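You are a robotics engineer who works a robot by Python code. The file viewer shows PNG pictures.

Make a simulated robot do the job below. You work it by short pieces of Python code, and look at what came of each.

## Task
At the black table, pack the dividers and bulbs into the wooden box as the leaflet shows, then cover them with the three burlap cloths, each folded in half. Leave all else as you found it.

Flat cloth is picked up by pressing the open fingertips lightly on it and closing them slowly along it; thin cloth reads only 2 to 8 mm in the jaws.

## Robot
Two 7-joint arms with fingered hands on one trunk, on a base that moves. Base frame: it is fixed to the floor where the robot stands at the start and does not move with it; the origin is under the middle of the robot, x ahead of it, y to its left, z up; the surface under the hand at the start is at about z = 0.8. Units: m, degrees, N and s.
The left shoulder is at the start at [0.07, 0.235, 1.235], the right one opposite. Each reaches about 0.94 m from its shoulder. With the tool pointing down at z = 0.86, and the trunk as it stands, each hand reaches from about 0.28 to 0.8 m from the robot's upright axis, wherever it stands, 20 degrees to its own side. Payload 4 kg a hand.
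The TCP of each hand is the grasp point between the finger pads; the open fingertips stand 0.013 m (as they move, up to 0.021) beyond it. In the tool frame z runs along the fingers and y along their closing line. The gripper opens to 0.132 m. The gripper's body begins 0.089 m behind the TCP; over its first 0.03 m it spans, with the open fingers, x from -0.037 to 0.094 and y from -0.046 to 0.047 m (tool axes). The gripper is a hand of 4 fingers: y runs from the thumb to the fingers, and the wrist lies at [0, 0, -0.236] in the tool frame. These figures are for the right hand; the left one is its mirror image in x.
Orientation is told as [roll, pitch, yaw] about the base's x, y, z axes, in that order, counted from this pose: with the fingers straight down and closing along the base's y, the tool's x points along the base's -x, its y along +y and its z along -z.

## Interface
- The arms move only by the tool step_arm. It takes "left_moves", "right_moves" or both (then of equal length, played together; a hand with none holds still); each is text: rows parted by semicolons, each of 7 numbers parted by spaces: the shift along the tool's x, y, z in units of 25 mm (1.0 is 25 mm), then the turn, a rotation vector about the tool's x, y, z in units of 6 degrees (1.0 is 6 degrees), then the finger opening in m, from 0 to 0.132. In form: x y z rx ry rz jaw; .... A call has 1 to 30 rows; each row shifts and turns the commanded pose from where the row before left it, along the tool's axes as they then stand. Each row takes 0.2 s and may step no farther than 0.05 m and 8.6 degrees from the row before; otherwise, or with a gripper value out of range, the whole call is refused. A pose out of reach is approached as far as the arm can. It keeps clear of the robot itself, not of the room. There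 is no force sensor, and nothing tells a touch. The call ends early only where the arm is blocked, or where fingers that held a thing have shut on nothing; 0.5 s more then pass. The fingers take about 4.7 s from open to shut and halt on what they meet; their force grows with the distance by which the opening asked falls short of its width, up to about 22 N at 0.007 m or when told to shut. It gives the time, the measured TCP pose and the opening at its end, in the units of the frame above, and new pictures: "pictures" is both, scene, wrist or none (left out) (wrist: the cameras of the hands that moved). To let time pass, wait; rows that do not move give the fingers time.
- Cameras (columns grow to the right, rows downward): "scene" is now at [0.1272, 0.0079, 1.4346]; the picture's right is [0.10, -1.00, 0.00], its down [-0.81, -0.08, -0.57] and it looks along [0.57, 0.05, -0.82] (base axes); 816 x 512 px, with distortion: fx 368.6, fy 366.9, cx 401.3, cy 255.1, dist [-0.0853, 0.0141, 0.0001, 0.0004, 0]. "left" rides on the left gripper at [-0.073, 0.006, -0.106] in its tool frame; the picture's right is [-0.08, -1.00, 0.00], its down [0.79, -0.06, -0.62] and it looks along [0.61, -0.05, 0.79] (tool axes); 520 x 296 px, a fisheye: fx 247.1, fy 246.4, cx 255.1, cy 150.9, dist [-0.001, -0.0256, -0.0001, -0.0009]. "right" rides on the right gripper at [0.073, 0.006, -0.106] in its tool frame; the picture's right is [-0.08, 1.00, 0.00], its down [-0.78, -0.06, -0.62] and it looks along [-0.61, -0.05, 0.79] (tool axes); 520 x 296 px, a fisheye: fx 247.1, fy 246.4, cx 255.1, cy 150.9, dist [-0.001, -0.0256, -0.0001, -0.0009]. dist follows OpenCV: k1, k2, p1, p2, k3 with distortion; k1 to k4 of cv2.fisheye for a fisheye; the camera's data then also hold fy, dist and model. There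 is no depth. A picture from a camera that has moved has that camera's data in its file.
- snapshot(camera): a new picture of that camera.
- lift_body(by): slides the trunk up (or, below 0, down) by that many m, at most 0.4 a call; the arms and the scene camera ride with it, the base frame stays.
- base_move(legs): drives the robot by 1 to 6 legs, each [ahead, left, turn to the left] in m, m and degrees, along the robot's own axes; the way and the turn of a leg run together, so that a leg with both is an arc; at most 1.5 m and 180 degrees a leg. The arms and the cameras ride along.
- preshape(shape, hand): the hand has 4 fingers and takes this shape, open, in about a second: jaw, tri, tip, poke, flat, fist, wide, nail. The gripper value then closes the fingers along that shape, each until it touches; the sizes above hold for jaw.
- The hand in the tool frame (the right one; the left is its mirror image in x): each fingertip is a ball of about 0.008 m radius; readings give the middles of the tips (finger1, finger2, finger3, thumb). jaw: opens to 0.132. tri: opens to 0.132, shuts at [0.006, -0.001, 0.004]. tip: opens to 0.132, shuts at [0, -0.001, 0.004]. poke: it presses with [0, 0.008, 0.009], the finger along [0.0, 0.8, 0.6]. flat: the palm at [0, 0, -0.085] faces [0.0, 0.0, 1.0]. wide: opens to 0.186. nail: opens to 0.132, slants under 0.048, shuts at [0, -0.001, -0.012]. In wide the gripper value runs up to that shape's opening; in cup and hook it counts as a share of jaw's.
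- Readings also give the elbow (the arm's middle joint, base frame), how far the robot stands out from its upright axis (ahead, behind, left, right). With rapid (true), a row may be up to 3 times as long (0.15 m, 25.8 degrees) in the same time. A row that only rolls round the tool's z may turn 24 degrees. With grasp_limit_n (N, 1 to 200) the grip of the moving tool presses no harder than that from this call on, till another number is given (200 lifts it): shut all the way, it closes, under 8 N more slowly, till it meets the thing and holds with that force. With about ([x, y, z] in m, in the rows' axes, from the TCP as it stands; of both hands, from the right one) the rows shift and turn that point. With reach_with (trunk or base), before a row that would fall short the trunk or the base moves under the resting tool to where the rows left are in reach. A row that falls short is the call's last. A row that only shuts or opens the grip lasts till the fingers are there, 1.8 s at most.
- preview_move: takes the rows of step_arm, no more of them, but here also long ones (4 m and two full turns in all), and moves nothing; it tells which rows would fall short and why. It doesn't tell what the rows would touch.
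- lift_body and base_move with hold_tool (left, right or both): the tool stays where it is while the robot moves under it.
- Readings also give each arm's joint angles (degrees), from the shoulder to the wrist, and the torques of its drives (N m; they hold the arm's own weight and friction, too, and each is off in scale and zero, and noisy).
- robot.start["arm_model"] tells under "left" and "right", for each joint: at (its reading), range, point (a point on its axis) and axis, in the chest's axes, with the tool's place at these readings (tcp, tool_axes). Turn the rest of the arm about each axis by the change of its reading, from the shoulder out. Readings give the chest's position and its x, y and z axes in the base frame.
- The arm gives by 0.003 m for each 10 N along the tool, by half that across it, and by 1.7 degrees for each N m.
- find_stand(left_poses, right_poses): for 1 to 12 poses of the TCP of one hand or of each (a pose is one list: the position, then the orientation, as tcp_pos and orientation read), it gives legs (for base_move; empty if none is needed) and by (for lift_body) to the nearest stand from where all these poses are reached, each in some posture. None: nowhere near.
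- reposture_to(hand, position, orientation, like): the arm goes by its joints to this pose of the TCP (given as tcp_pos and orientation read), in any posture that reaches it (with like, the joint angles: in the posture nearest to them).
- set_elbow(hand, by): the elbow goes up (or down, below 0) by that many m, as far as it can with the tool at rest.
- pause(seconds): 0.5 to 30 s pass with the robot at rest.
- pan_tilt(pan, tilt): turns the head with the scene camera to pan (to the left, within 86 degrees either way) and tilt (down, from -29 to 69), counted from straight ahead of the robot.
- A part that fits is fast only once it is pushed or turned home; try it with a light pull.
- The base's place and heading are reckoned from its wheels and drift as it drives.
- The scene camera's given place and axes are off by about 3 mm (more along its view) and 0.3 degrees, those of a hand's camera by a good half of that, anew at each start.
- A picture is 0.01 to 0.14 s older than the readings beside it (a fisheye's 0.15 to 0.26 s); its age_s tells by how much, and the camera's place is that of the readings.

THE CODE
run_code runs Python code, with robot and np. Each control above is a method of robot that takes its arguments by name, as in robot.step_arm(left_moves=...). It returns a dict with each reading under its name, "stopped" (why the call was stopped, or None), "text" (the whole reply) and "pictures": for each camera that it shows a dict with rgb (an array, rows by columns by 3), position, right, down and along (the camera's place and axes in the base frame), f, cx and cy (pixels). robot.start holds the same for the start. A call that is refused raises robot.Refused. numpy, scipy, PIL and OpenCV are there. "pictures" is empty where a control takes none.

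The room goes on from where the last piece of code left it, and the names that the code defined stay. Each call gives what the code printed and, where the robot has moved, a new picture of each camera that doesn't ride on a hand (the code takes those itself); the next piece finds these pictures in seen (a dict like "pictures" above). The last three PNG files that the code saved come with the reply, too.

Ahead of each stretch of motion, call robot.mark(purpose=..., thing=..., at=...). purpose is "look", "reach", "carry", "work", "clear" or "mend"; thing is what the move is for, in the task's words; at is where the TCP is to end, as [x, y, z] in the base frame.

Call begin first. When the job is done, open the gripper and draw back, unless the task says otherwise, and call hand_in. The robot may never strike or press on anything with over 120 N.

Request:
begin()

```text
The code runs in /workdir/runs/start0.
time_s: 0.0
left_tcp_pos: [0.4818, 0.2825, 1.0618]
left_orientation: [-0.3, -0.1, -0.1]
left_opening: 0.1318
left_shape: jaw
left_fingertips: [[-0.0231, 0.074, 0.0045], [0.0004, 0.0742, 0.0048], [0.0224, 0.0739, 0.0056], [0.0004, -0.0763, 0.0044]]
left_joint angles: [-39.7, 134.8, 47.9, 114.2, -73.4, 28.8, -119.6]
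left_joint torques: [14.93, 7.19, 6.34, -4.25, 0.04, -0.01, -0.19]
left_elbow: [0.253, 0.4658, 1.4221]
right_tcp_pos: [0.542, -0.1269, 1.0302]
right_orientation: [-0.2, 0.6, 0.0]
right_opening: 0.1318
right_shape: jaw
right_fingertips: [[0.0232, 0.0745, 0.0056], [-0.0001, 0.0739, 0.0054], [-0.0232, 0.0739, 0.0049], [-0.0002, -0.0754, 0.0038]]
right_joint angles: [124.7, 22.1, -121.2, 98.1, -69.2, 29.5, 72.5]
right_joint torques: [20.11, -1.17, 8.58, -4.61, 0.21, 0.07, -0.26]
right_elbow: [0.3519, -0.3409, 1.41]
trunk travel left (down, up): [-0.714, 0.226]
robot x, y, heading: [-0.0015, 0.0018, -0.1]
stands out: [0.6, 0.29, 0.55, 0.42]
chest position: [0.0045, 0.0009, 1.2343]
chest axes: [[1.0, 0.0, -0.0036], [0.0, 1.0, -0.0007], [0.0036, 0.0007, 1.0]]
head pan, tilt: [5.5, 54.7]
at 0 s; pictures: scene
```

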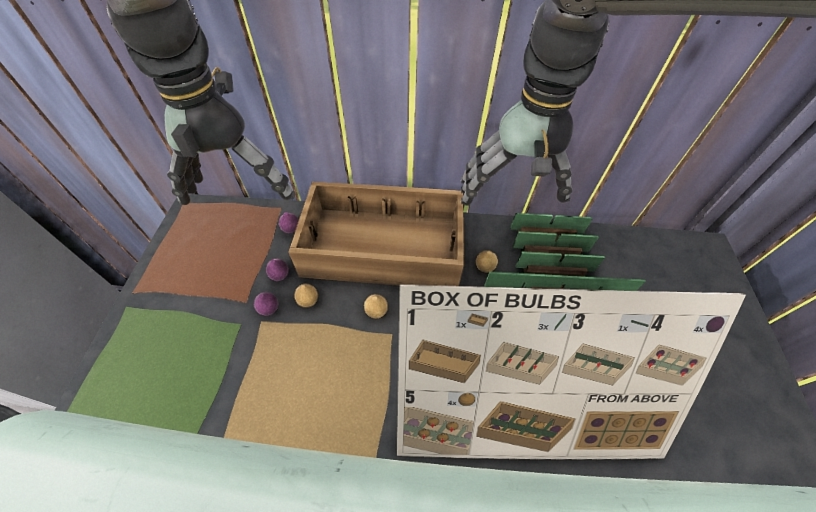

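```python
from PIL import Image
import cv2, json
def save(img,name,scale=1,box=None):
    im=Image.fromarray(np.asarray(img).astype(np.uint8))
    if box: im=im.crop(box)
    if scale!=1: im=im.resize((int(im.width*scale),int(im.height*scale)),Image.BICUBIC)
    im.save(name)
print(robot.start.keys())
s=robot.snapshot(camera='scene')
print(s.keys())
P=s['pictures']['scene']
print({k:v for k,v in P.items() if k!='rgb'})
save(P['rgb'],'leaf.png',4,(390,275,750,470))
l=robot.snapshot(camera='left')['pictures']['left']
r=robot.snapshot(camera='right')['pictures']['right']
save(l['rgb'],'l.png',2); save(r['rgb'],'r.png',2)
print({k:v for k,v in l.items() if k!='rgb'})
print(robot.start['arm_model'])
```

```text
dict_keys(['stopped', 'text', 'time_s', 'left_tcp_pos', 'left_orientation', 'left_opening', 'left_shape', 'left_fingertips', 'left_joint angles', 'left_joint torques', 'left_elbow', 'right_tcp_pos', 'right_orientation', 'right_opening', 'right_shape', 'right_fingertips', 'right_joint angles', 'right_joint torques', 'right_elbow', 'trunk travel left (down, up)', 'robot x, y, heading', 'stands out', 'chest position', 'chest axes', 'head pan, tilt', 'pictures', 'arm_model'])
dict_keys(['stopped', 'text', 'taken', 'pictures'])
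{'position': array([0.1272, 0.0079, 1.4346]), 'right': array([ 9.510e-02, -9.955e-01,  3.000e-04]), 'down': array([-0.815 , -0.078 , -0.5742]), 'along': array([ 0.5716,  0.0543, -0.8187]), 'f': 368.6, 'cx': 401.3, 'cy': 255.1, 'fy': 366.9, 'dist': array([-0.0853,  0.0141,  0.0001,  0.0004,  0.    ]), 'model': 'radial', 'age_s': 0.025}
{'position': array([0.5543, 0.2876, 1.169 ]), 'right': array([ 0.0752, -0.9972,  0.0055]), 'down': array([-0.7851, -0.0558,  0.6169]), 'along': array([-0.6147, -0.0508, -0.7871]), 'f': 247.1, 'cx': 255.1, 'cy': 150.9, 'fy': 246.4, 'dist': array([-0.001 , -0.0256, -0.0001, -0.0009]), 'model': 'fisheye', 'age_s': 0.184}
{'left': {'at': [-39.72, 134.81, 47.86, 114.16, -73.38, 28.83, -119.64], 'range': [[-66.0, 170.0], [-23.0, 147.0], [-147.0, 147.0], [2.0, 144.0], [-84.0, 84.0], [-115.0, 115.0], [-172.0, 172.0]], 'point': [[0.0656, 0.1614, 0.0006], [0.0656, 0.2347, 0.0007], [0.1123, 0.3086, 0.0574], [0.248, 0.4646, 0.189], [0.4383, 0.2633, 0.1365], [0.4719, 0.2817, 0.068], [0.4724, 0.2815, 0.013]], 'axis': [[0.0, -1.0, -0.0007], [0.7715, 0.0004, -0.6362], [-0.4483, -0.7091, -0.5442], [0.2692, 0.4734, -0.8387], [-0.7579, -0.4332, -0.4878], [-0.4924, 0.8703, -0.0078], [-0.0095, 0.0036, 0.9999]], 'slides': [False, False, False, False, False, False, False], 'tcp': [0.4741, 0.2808, -0.1684], 'tool_axes': [[-1.0, 0.0024, -0.0095], [0.0025, 1.0, -0.0036], [0.0095, -0.0036, -0.9999]]}, 'right': {'at': [124.72, 22.1, -121.24, 98.14, -69.18, 29.51, 72.49], 'range': [[-66.0, 170.0], [-23.0, 147.0], [-147.0, 147.0], [2.0, 144.0], [-84.0, 84.0], [-115.0, 115.0], [-172.0, 172.0]], 'point': [[0.0656, -0.1631, 0.0004], [0.0656, -0.2363, 0.0004], [0.1447, -0.2756, 0.0556], [0.347, -0.3423, 0.177], [0.4985, -0.1158, 0.1047], [0.5351, -0.1276, 0.0363], [0.535, -0.1278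, -0.0187]], 'axis': [[0.0, -1.0, -0.0007], [0.5725, 0.0006, -0.8199], [0.7596, -0.3766, 0.5302], [-0.3295, 0.48, 0.8131], [0.8314, -0.2606, 0.4908], [0.3011, 0.9536, -0.0037], [-0.003, -0.0029, -1.0]], 'slides': [False, False, False, False, False, False, False], 'tcp': [0.5344, -0.1283, -0.2001], 'tool_axes': [[-1.0, 0.0003, 0.003], [0.0003, 1.0, -0.0029], [-0.003, -0.0029, -1.0]]}}
at 0 s; pictures: leaf.png, l.png, r.png
```

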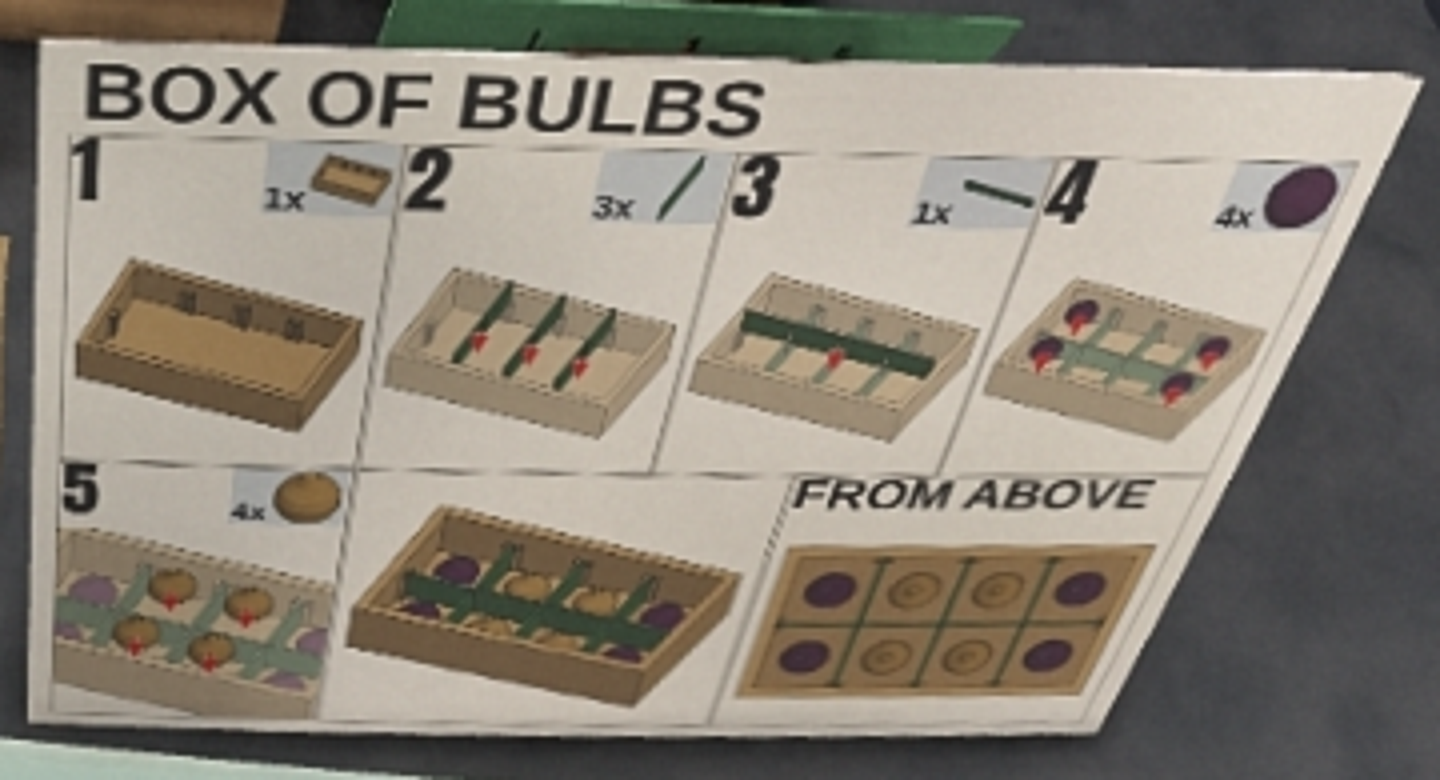

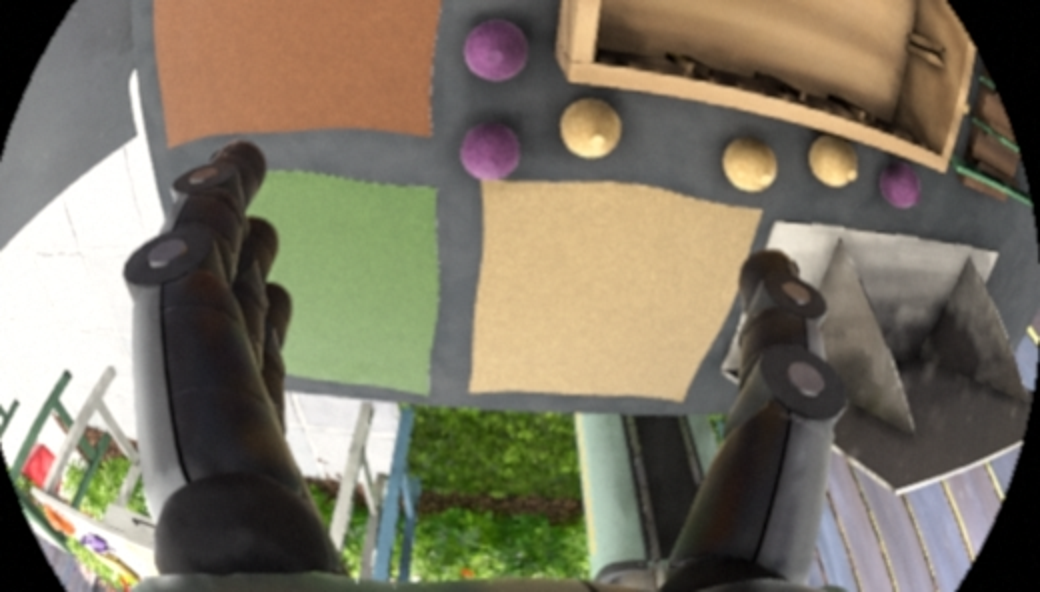

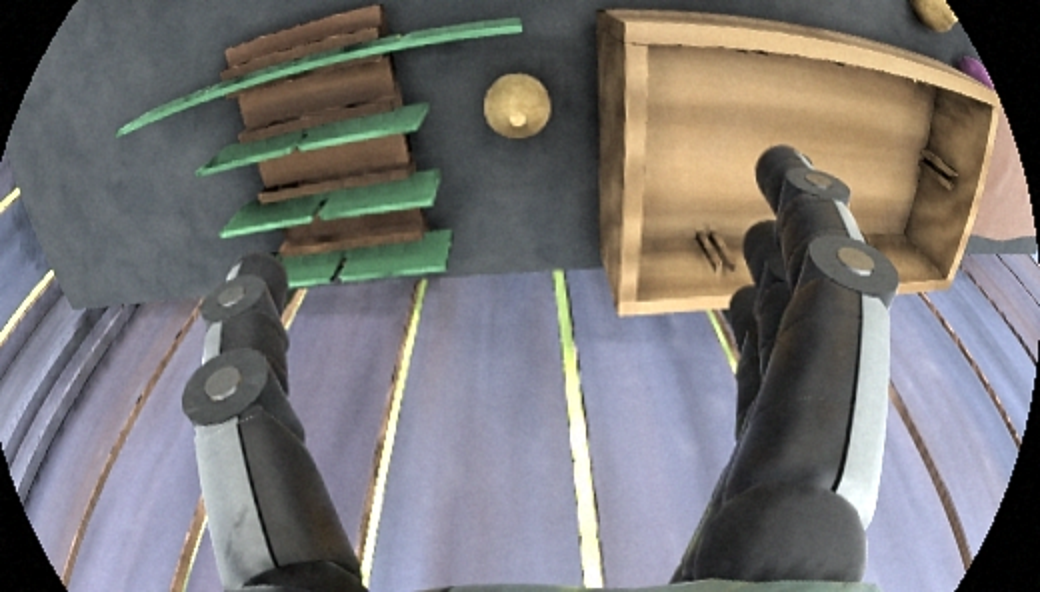

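```python
from scipy.spatial.transform import Rotation as Rot
from scipy.optimize import least_squares
def K_(c): return np.array([[c['f'],0,c['cx']],[0,c['fy'],c['cy']],[0,0,1.]])
def Rc(c):
    M=np.array([c['right'],c['down'],c['along']],float)
    U,_,V=np.linalg.svd(M); return U@V
def proj(c,X):
    X=np.atleast_2d(np.array(X,float)); Q=(X-np.array(c['position']))@Rc(c).T
    if c['model']=='fisheye':
        rr=np.hypot(Q[:,0],Q[:,1]); th=np.arctan2(rr,Q[:,2]); k=c['dist']
        td=th*(1+k[0]*th**2+k[1]*th**4+k[2]*th**6+k[3]*th**8)
        s_=td/np.maximum(rr,1e-9)
        return np.c_[c['f']*Q[:,0]*s_+c['cx'],c['fy']*Q[:,1]*s_+c['cy']]
    uv,_=cv2.projectPoints(Q.reshape(-1,1,3),np.zeros(3),np.zeros(3),K_(c),np.array(c['dist'],float))
    return uv.reshape(-1,2)
def ray(c,u,v):
    if c['model']=='fisheye':
        x=(u-c['cx'])/c['f']; y=(v-c['cy'])/c['fy']; td=np.hypot(x,y); k=c['dist']; th=td
        for _ in range(30):
            f=th*(1+k[0]*th**2+k[1]*th**4+k[2]*th**6+k[3]*th**8)-td
            df=1+3*k[0]*th**2+5*k[1]*th**4+7*k[2]*th**6+9*k[3]*th**8
            th-=f/df
        d=np.array([np.sin(th)*x/max(td,1e-9),np.sin(th)*y/max(td,1e-9),np.cos(th)])
    else:
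        p=cv2.undistortPointsIter(np.array([[[u,v]]],float),K_(c),np.array(c['dist'],float),None,None,(3,50,1e-9)).ravel()
        d=np.array([p[0],p[1],1.]); d/=np.linalg.norm(d)
    return Rc(c).T@d
def onz(c,u,v,z):
    d=ray(c,u,v); p=np.array(c['position']); return p+d*(z-p[2])/d[2]
def tri(*obs):
    A=np.zeros((3,3)); b=np.zeros(3)
    for c,u,v in obs:
        d=ray(c,u,v); M=np.eye(3)-np.outer(d,d); A+=M; b+=M@np.array(c['position'])
    X=np.linalg.solve(A,b)
    return X.round(4),[float(np.round(np.linalg.norm(proj(c,X)[0]-[u,v]),1)) for c,u,v in obs]
from PIL import ImageDraw
def crop(c,name,box,scale,grid=10,pts=None):
    im=Image.fromarray(c['rgb']).crop(box); im=im.resize((im.width*scale,im.height*scale),Image.BICUBIC)
    d=ImageDraw.Draw(im)
    if grid:
        for u in range(-(-box[0]//grid)*grid,box[2],grid):
            x=(u-box[0]+.5)*scale; d.line([x,0,x,6],fill='yellow'); 
            if u%(2*grid)==0: d.text((x-8,7),str(u),fill='yellow')
        for v in range(-(-box[1]//grid)*grid,box[3],grid):
            y=(v-box[1]+.5)*scale; d.line([0,y,6,y],fill='yellow')
            if v%(2*grid)==0: d.text((8,y-5),str(v),fill='yellow')
    if pts is not None:
        for u,v in pts:
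            x=(u-box[0]+.5)*scale; y=(v-box[1]+.5)*scale; d.ellipse([x-2,y-2,x+2,y+2],fill='red')
    im.save(name)
S0,L0,R0=P,l,r
crop(S0,'a.png',(240,170,510,330),5)
crop(S0,'b.png',(470,190,670,310),6)
crop(R0,'c.png',(40,0,300,170),5)
```

```text
at 0 s; pictures: a.png, b.png, c.png
```

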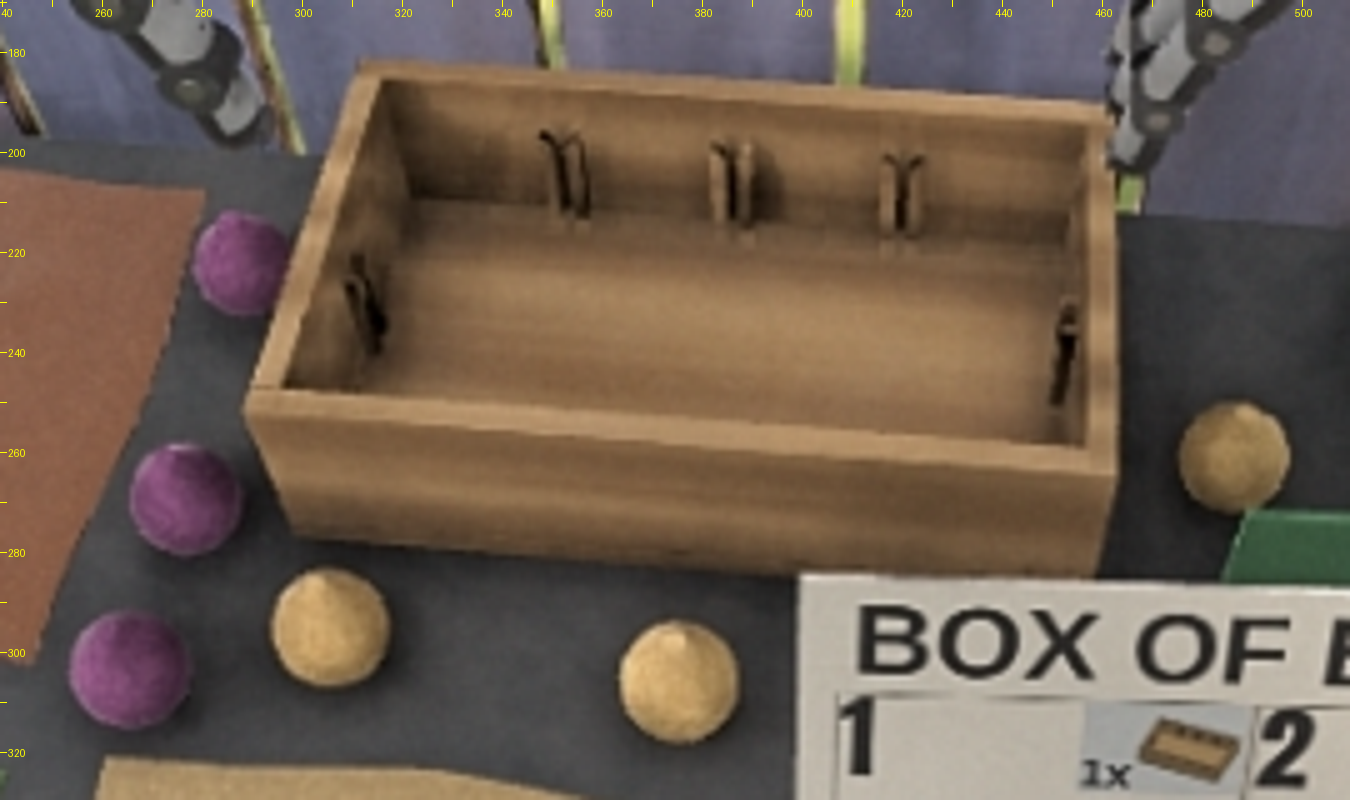

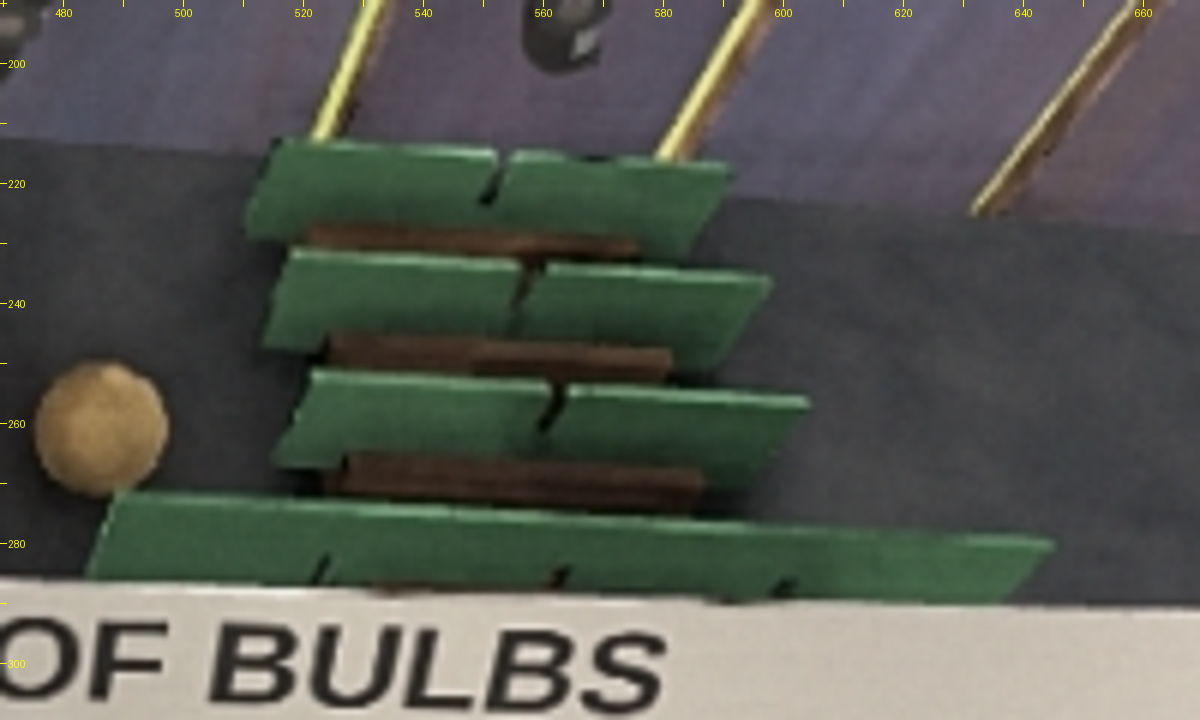

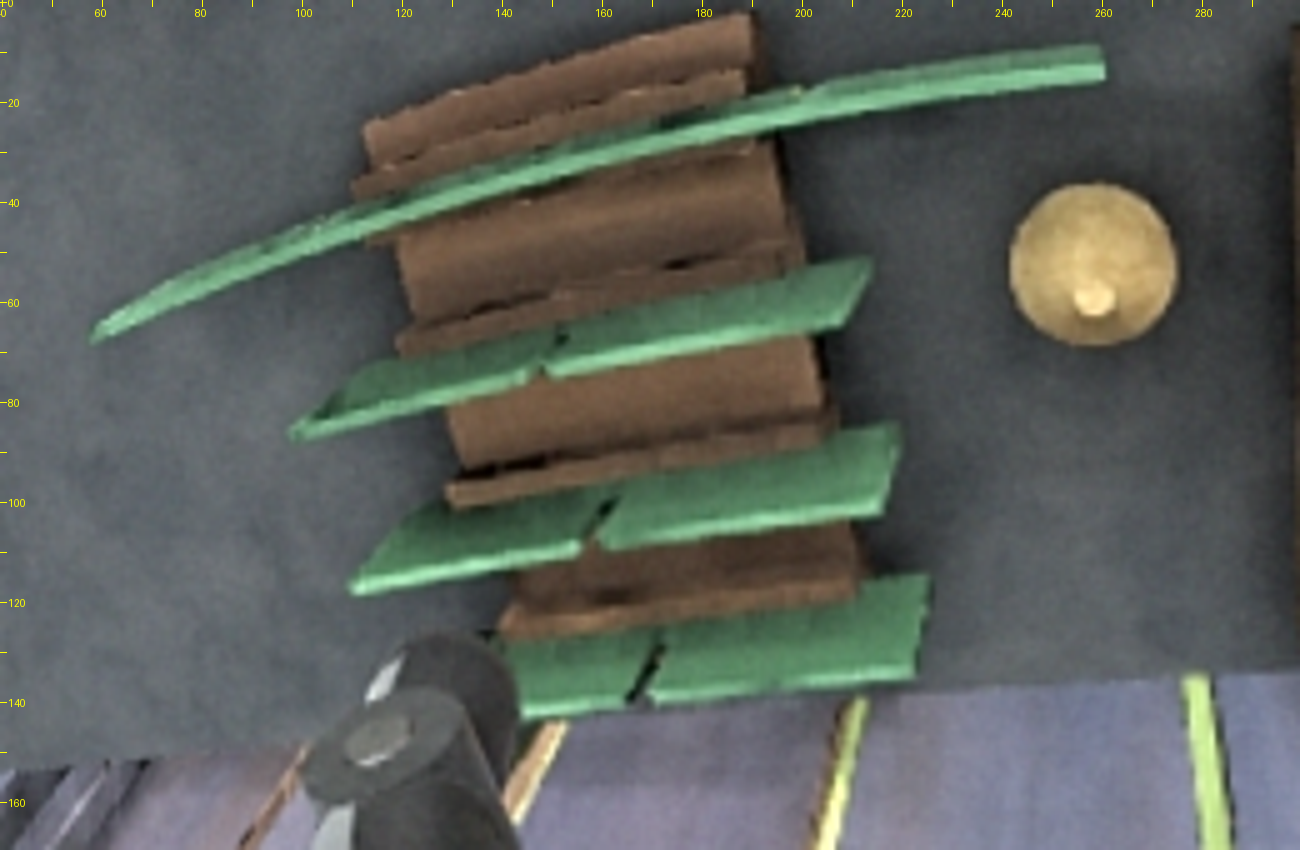

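```python
crop(R0,'a.png',(280,0,520,170),6)
crop(L0,'b.png',(210,0,520,130),5)
crop(L0,'c.png',(340,80,520,260),6)
```

```text
at 0 s; pictures: a.png, b.png, c.png
```

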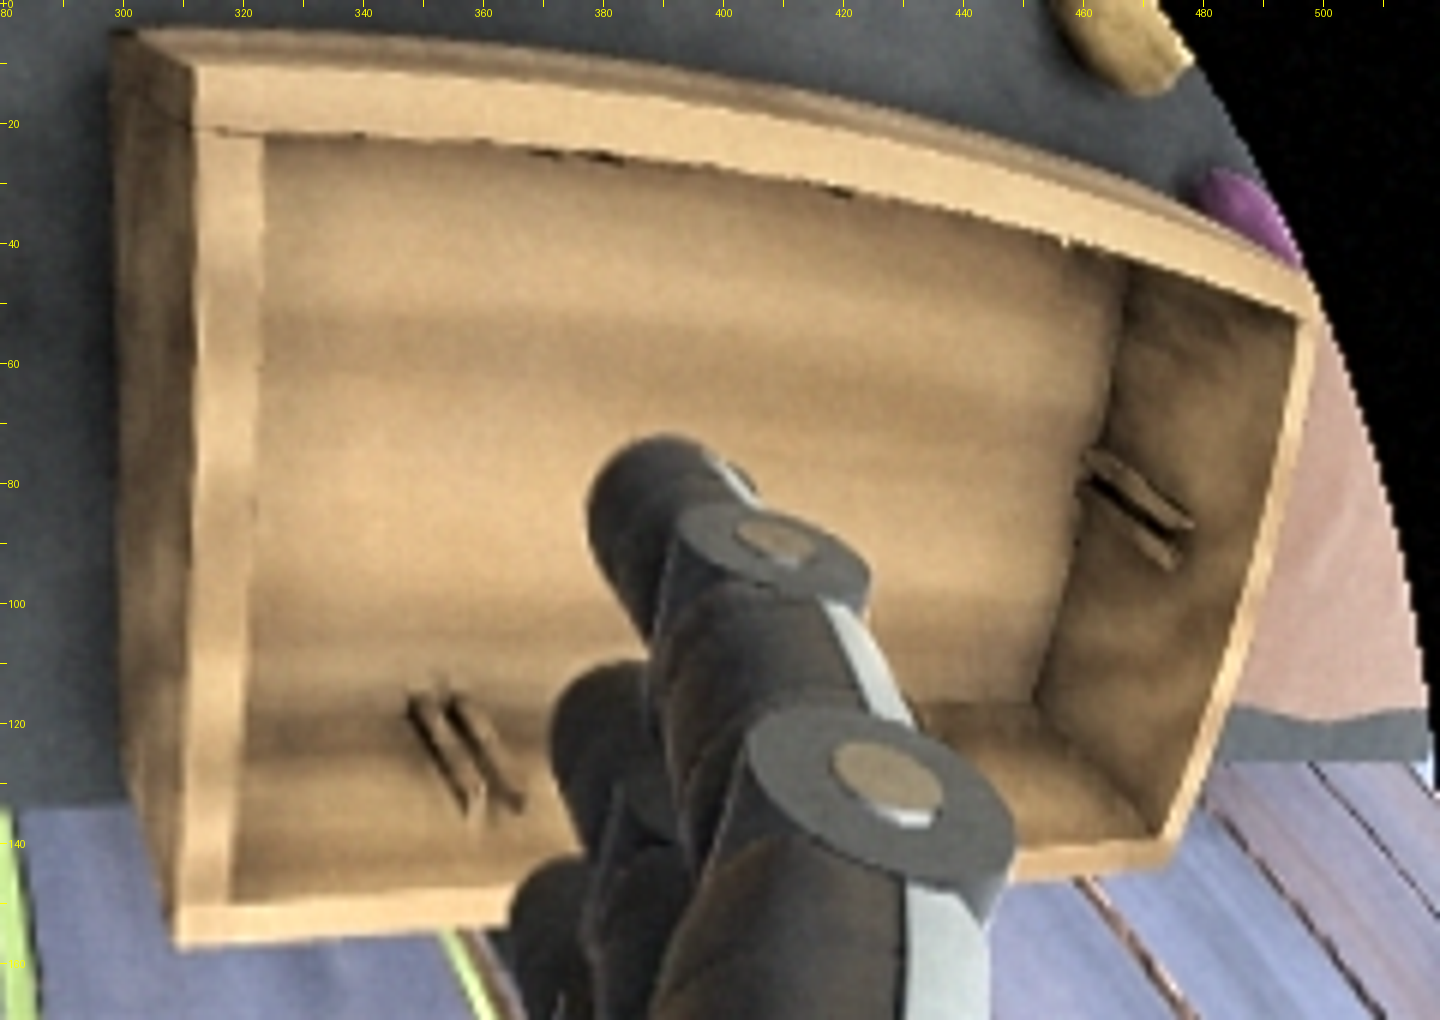

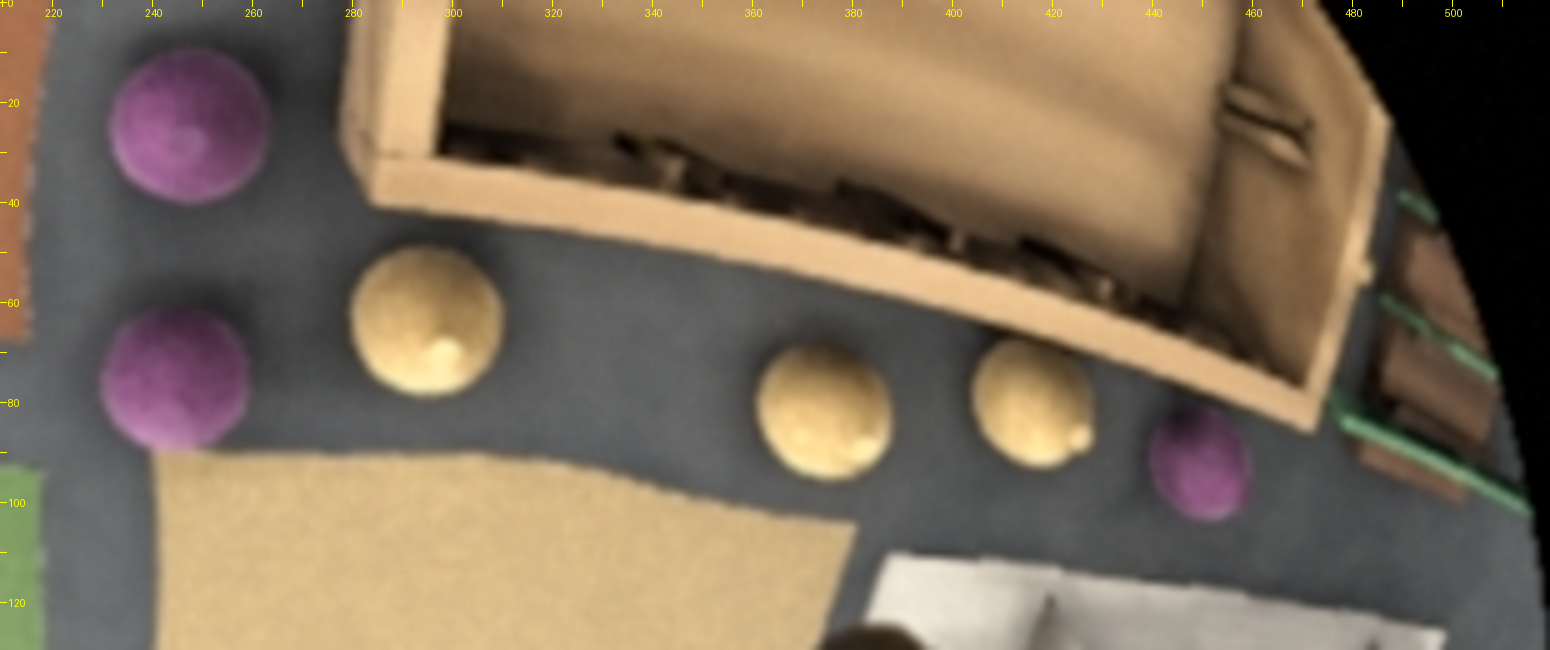

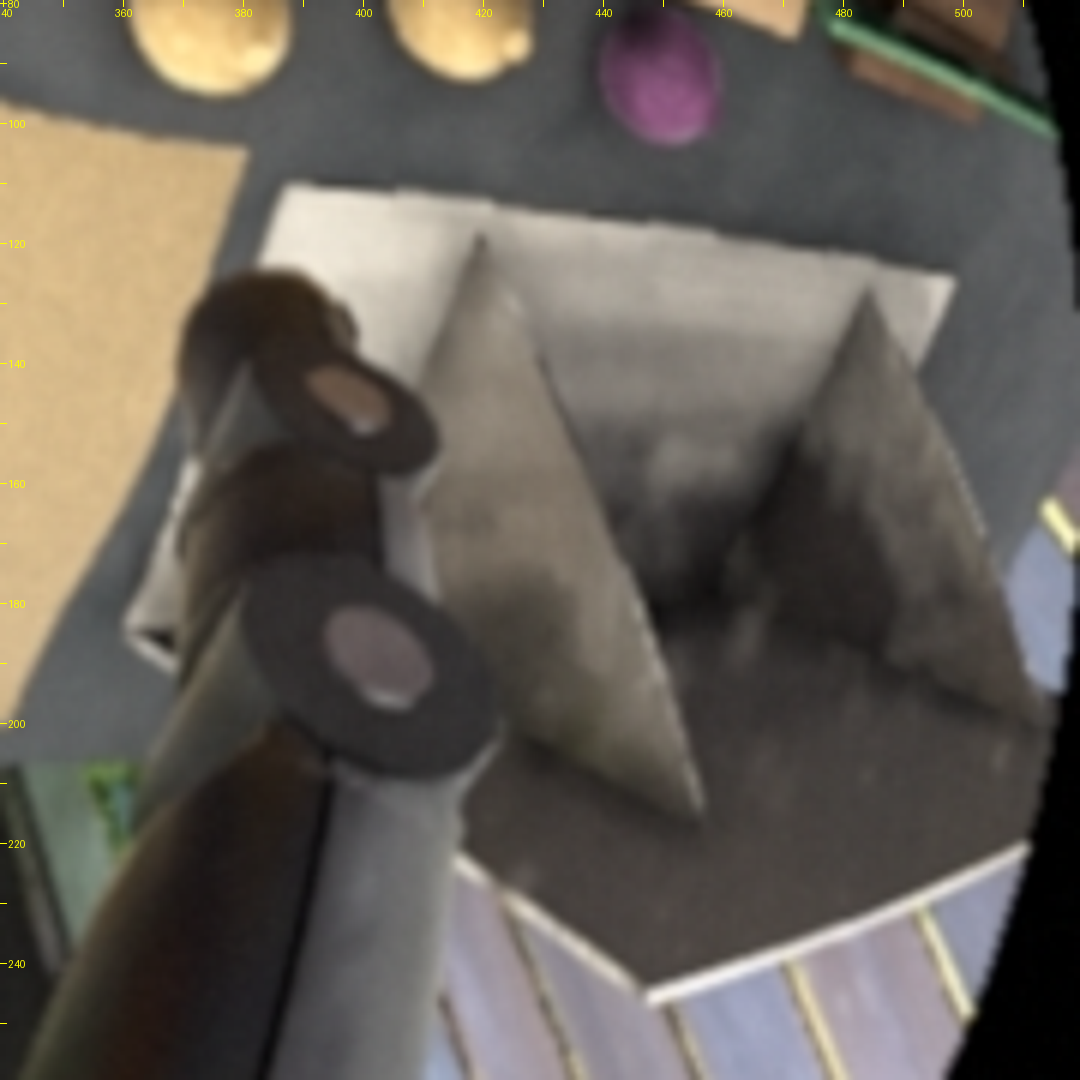

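```python
print('box FL',tri((S0,288.5,250.5),(L0,284,40.5)))
print('box FR',tri((S0,462,263.5),(L0,472.3,86),(R0,311.5,10.5)))
print('box BR',tri((S0,462.5,190.5),(R0,308.7,157.5),(L0,487,23)))
print('box BL',tri((S0,311.5,181.5),(R0,474.5,143.5)))
print('box floor BL',tri((S0,321.5,209),(R0,452,116.5)))
print('box bottom FL',tri((S0,298.5,276.5),(L0,277.5,27)))
print('P2',tri((S0,276.5,269.3),(L0,247.5,24.5)))
print('P3',tri((S0,265.3,303.5),(L0,244.5,75.5)))
print('Y1',tri((S0,305.5,295),(L0,294.7,63.5)))
print('Y2',tri((S0,375.3,306),(L0,374.3,82)))
print('Y4',tri((S0,486.3,261),(R0,258,52.5)))
print('leaf TL',tri((S0,400,284.5),(L0,447.5,246)))
print('long L',tri((S0,488.5,271.5),(R0,260,14)))
print('long R',tri((S0,645,279.5),(R0,58,67.5)))
print('s1 L',tri((S0,521.7,251.3),(R0,207.5,64.5)))
print('s1 R',tri((S0,604.3,256),(R0,97.5,86.5)))
print('s2 L',tri((S0,518.3,231.3),(R0,215.5,101.5)))
print('s2 R',tri((S0,598,236),(R0,109.5,117.5)))
print('s3 L',tri((S0,515.3,213.2),(R0,222,134.5)))
print('cloth tan', tri((S0,260.5,321),(L0,240,90)), tri((S0,392,333),(L0,381,104.5)))
print('leaf foot', onz(L0,387,110.5,.8),onz(L0,498.5,126,.8),onz(L0,360.5,185,.8), onz(S0,397,455,.8),onz(S0,665,458,.8))
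print('leaf TR', [onz(S0,745,294,z) for z in (0.95,1.0,1.05)])
```

```text
box FL (array([0.4966, 0.2498, 0.8924]), [0.2, 0.4])
box FR (array([ 0.4952, -0.0677,  0.8949]), [1.8, 1.7, 4.5])
box BR (array([ 0.6336, -0.0639,  0.9198]), [7.0, 15.2, 11.3])
box BL (array([0.6762, 0.2508, 0.8885]), [1.8, 2.2])
box floor BL (array([0.6644, 0.2388, 0.8161]), [1.7, 2.0])
box bottom FL (array([0.4969, 0.2505, 0.8024]), [1.0, 1.4])
P2 (array([0.4997, 0.2935, 0.8181]), [0.9, 1.2])
P3 (array([0.4216, 0.2928, 0.8185]), [0.8, 1.0])
Y1 (array([0.4474, 0.2205, 0.8191]), [0.8, 1.0])
Y2 (array([0.4368, 0.0847, 0.8207]), [0.8, 0.8])
Y4 (array([ 0.5502, -0.1232,  0.8301]), [0.9, 1.4])
leaf TL (array([0.3415, 0.029 , 1.0697]), [0.8, 0.7])
long L (array([ 0.4962, -0.1171,  0.8747]), [1.1, 2.0])
long R (array([ 0.5068, -0.4062,  0.8704]), [1.4, 1.7])
s1 L (array([ 0.545 , -0.1791,  0.8793]), [0.3, 0.5])
s1 R (array([ 0.5496, -0.3356,  0.8768]), [1.1, 1.5])
s2 L (array([ 0.5889, -0.1757,  0.8842]), [0.5, 0.8])
s2 R (array([ 0.5978, -0.334 ,  0.8767]), [1.0, 1.3])
s3 L (array([ 0.6349, -0.1743,  0.8845]), [0.8, 1.2])
cloth tan (array([0.391 , 0.2982, 0.8041]), [0.4, 0.5]) (array([0.3921, 0.0488, 0.8068]), [0.8, 0.8])
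leaf foot [0.37946434 0.02519959 0.8       ] [ 0.4026421  -0.40766103  0.8       ] [0.18305587 0.01275099 0.8       ] [0.19123039 0.02057994 0.8       ] [ 0.21566922 -0.40544051  0.8       ]
leaf TR [array([ 0.44193363, -0.51506731,  0.95      ]), array([ 0.40946008, -0.46110866,  1.        ]), array([ 0.37698654, -0.40715   ,  1.05      ])]
at 0 s; pictures: none, as the robot has not moved
```

```python
def ortho(c,name,z,xr,yr,res=0.001,grid=0.05,pts=None,ret=False):
    xs=np.arange(xr[1],xr[0],-res); ys=np.arange(yr[1],yr[0],-res)
    X,Y=np.meshgrid(xs,ys,indexing='ij')
    W=np.c_[X.ravel(),Y.ravel(),np.full(X.size,z)]
    uv=proj(c,W).astype(np.float32)
    front=((W-np.array(c['position']))@np.array(c['along']))>0.02
    uv[~front]=-10
    im=cv2.remap(c['rgb'],uv[:,0].reshape(X.shape),uv[:,1].reshape(X.shape),cv2.INTER_CUBIC)
    if ret: return im,xs,ys
    im=Image.fromarray(im); d=ImageDraw.Draw(im,'RGBA')
    if grid:
        for x in np.arange(np.ceil(xr[0]/grid)*grid,xr[1],grid):
            v=(xr[1]-x)/res; d.line([0,v,im.width,v],fill=(0,255,255,70)); d.text((2,v),'%.3f'%x,fill='yellow')
        for y in np.arange(np.ceil(yr[0]/grid)*grid,yr[1],grid):
            u=(yr[1]-y)/res; d.line([u,0,u,im.height],fill=(0,255,255,70)); d.text((u+2,2),'%.3f'%y,fill='yellow')
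    if pts is not None:
        for p in pts:
            u=(yr[1]-p[1])/res; v=(xr[1]-p[0])/res; d.ellipse([u-2,v-2,u+2,v+2],fill='red')
    im.save(name)
ortho(S0,'a.png',0.802,(0.1,0.8),(-0.5,0.75))
ortho(L0,'b.png',0.802,(0.1,0.8),(-0.5,0.75))
print(onz(L0,416,80,.819),onz(L0,449.5,92.5,.819),onz(S0,288.5,222,.819))
```

```text
[ 0.45700389 -0.00164579  0.819     ] [ 0.45160844 -0.10031195  0.819     ] [0.62226627 0.30413022 0.819     ]
at 0 s; pictures: a.png, b.png
```

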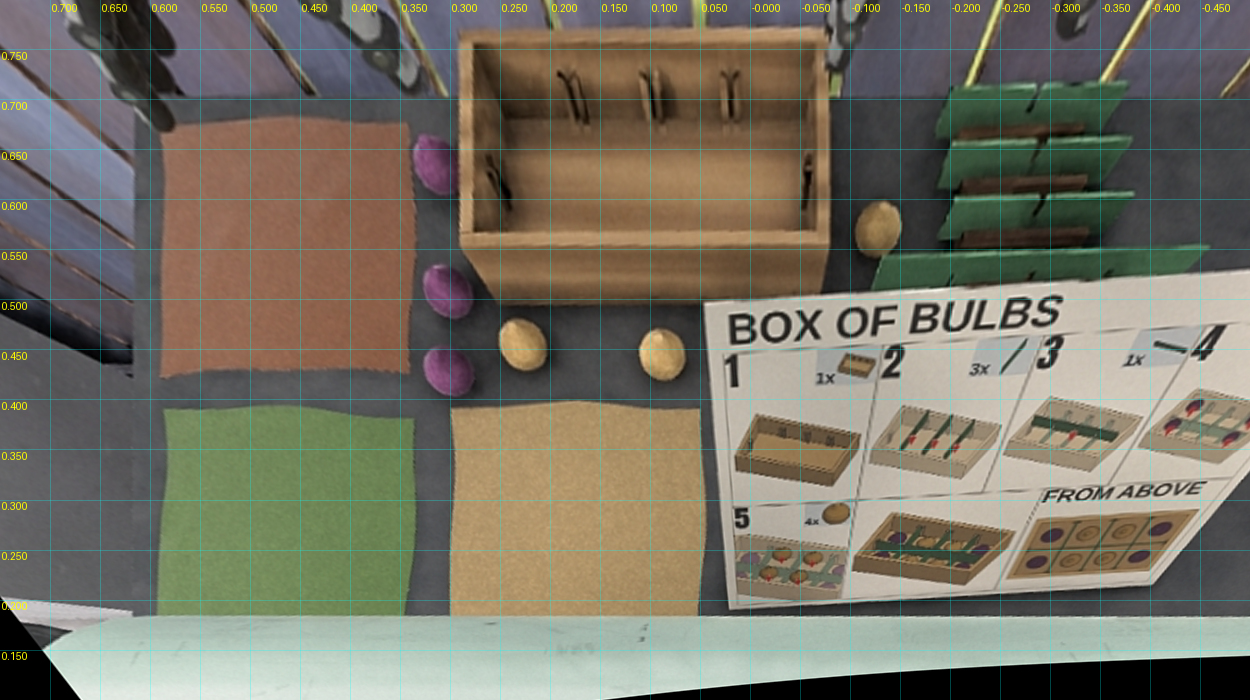

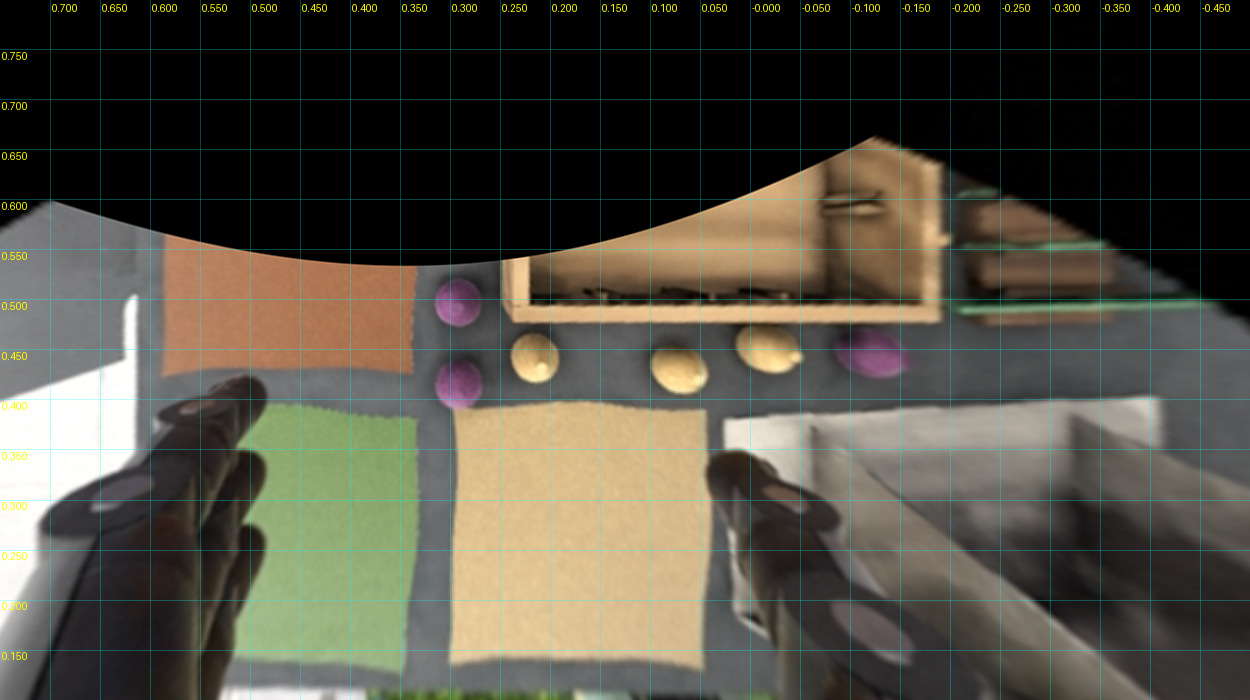

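```python
from scipy.ndimage import map_coordinates, gaussian_filter
def adj(c,d):
    c2=dict(c); R=Rc(c)@Rot.from_rotvec(d[3:6]).as_matrix().T
    c2['position']=np.array(c['position'])+d[:3]; c2['right'],c2['down'],c2['along']=R; return c2
def draw(c,name,segs,box,scale,pts=None):
    im=Image.fromarray(c['rgb']).crop(box); im=im.resize((im.width*scale,im.height*scale),Image.BICUBIC)
    d=ImageDraw.Draw(im)
    for a,b in segs:
        uv=proj(c,np.linspace(a,b,25)); xy=(uv-[box[0],box[1]]+.5)*scale
        d.line([tuple(p) for p in xy],fill=(0,255,255),width=1)
    if pts is not None:
        for u,v in pts:
            x=(u-box[0]+.5)*scale; y=(v-box[1]+.5)*scale; d.ellipse([x-1.5,y-1.5,x+1.5,y+1.5],fill='red')
    im.save(name)
def edgepts(c,a,b,n=20,w=2.5,t0=.08,t1=.92,sign=0,minq=4):
    img=c['rgb'].astype(float); H,W,_=img.shape
    ts=np.linspace(t0,t1,n); a=np.array(a);b=np.array(b)
    X=a+ts[:,None]*(b-a); uv=proj(c,X); uv2=proj(c,X+1e-3*(b-a)); T=uv2-uv; T/=np.linalg.norm(T,axis=1)[:,None]; N=np.c_[-T[:,1],T[:,0]]
    out=[]; s=np.arange(-w-1,w+1.01,.25)
    for p,t,nn in zip(uv,T,N):
        if not(3<p[0]<W-4 and 3<p[1]<H-4): continue
        pr=0
        for k in(-1,0,1):
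            q=p+k*t+s[:,None]*nn
            pr=pr+np.stack([map_coordinates(img[...,ch],[q[:,1],q[:,0]],order=1,mode='nearest') for ch in range(3)],1)/3
        g=(pr[8:]-pr[:-8])/2; ss=s[4:-4]
        m=np.linalg.norm(g,axis=1)
        if sign: m=m*(np.sign(g.sum(1))==sign)
        i=np.argmax(m)
        if i in(0,len(m)-1) or m[i]<minq: continue
        lo,hi=max(i-3,0),min(i+4,len(m)); ww=np.maximum(m[lo:hi]-.7*m[i],0)
        out.append(p+nn*(ss[lo:hi]@ww/ww.sum()))
    return np.array(out).reshape(-1,2)
def lineres(c,a,b,uv):
    if len(uv)==0: return np.zeros(0)
    p=np.array(c['position']); n=np.cross(np.array(a)-p,np.array(b)-p); n/=np.linalg.norm(n)
    return rays(c,uv)@n*c['f']
def rays(c,uv):
    uv=np.asarray(uv,float).reshape(-1,2)
    if c['model']=='fisheye':
        x=(uv[:,0]-c['cx'])/c['f']; y=(uv[:,1]-c['cy'])/c['fy']; td=np.maximum(np.hypot(x,y),1e-9); k=c['dist']; th=td.copy()
        for _ in range(8):
            th-=(th*(1+k[0]*th**2+k[1]*th**4+k[2]*th**6+k[3]*th**8)-td)/(1+3*k[0]*th**2+5*k[1]*th**4+7*k[2]*th**6+9*k[3]*th**8)
        d=np.c_[np.sin(th)*x/td,np.sin(th)*y/td,np.cos(th)]
    else:
        p=cv2.undistortPointsIter(uv.reshape(-1,1,2),K_(c),np.array(c['dist'],float),None,None,(3,30,1e-9)).reshape(-1,2)
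        d=np.c_[p,np.ones(len(p))]; d/=np.linalg.norm(d,axis=1)[:,None]
    return d@Rc(c)
def boxpt(B,u,v,z):
    cx,cy,yaw=B[:3]; return np.array([cx+u*np.cos(yaw)-v*np.sin(yaw),cy+u*np.sin(yaw)+v*np.cos(yaw),z])
def boxedges(B):
    cx,cy,yaw,W,L,zt,t,zf,z0=B; E={}
    for nm,w,l_,z in(('o',W/2,L/2,zt),('i',W/2-t,L/2-t,zt),('f',W/2-t,L/2-t,zf),('b',W/2,L/2,z0)):
        c=lambda a,b:boxpt(B,a*w,b*l_,z)
        E[nm+'N']=(c(-1,1),c(-1,-1));E[nm+'F']=(c(1,1),c(1,-1));E[nm+'L']=(c(-1,1),c(1,1));E[nm+'R']=(c(-1,-1),c(1,-1))
    return E
B=np.array([.586,.092,0,.18,.316,.89,.012,.812,.80])
E=boxedges(B)
draw(S0,'a.png',E.values(),(270,170,480,300),6)
draw(R0,'b.png',E.values(),(280,0,520,170),5)
draw(L0,'c.png',E.values(),(260,0,520,110),5)
# fence: vertical gap seen by scene and right camera
def hline(c,u,v):
    d=ray(c,u,v); return np.array(c['position'])[:2],d[:2]/np.linalg.norm(d[:2])
p1,d1=hline(S0,411,100); p2,d2=hline(R0,288,220)
print(p1,d1,p2,d2)
p1,d1=hline(S0,491,100)
t=np.linalg.solve(np.c_[d1,-d2],p2-p1); print(p1+t[0]*d1)
p1,d1=hline(S0,411,100)
t=np.linalg.solve(np.c_[d1,-d2],p2-p1); print(p1+t[0]*d1)
```

```text
[0.1272 0.0079] [0.99780725 0.06618676] [ 0.47   -0.1204] [0.9967262  0.08085102]
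[ 0.75364733 -0.0973915 ]
[10.68610853  0.70829575]
at 0 s; pictures: a.png, b.png, c.png
```

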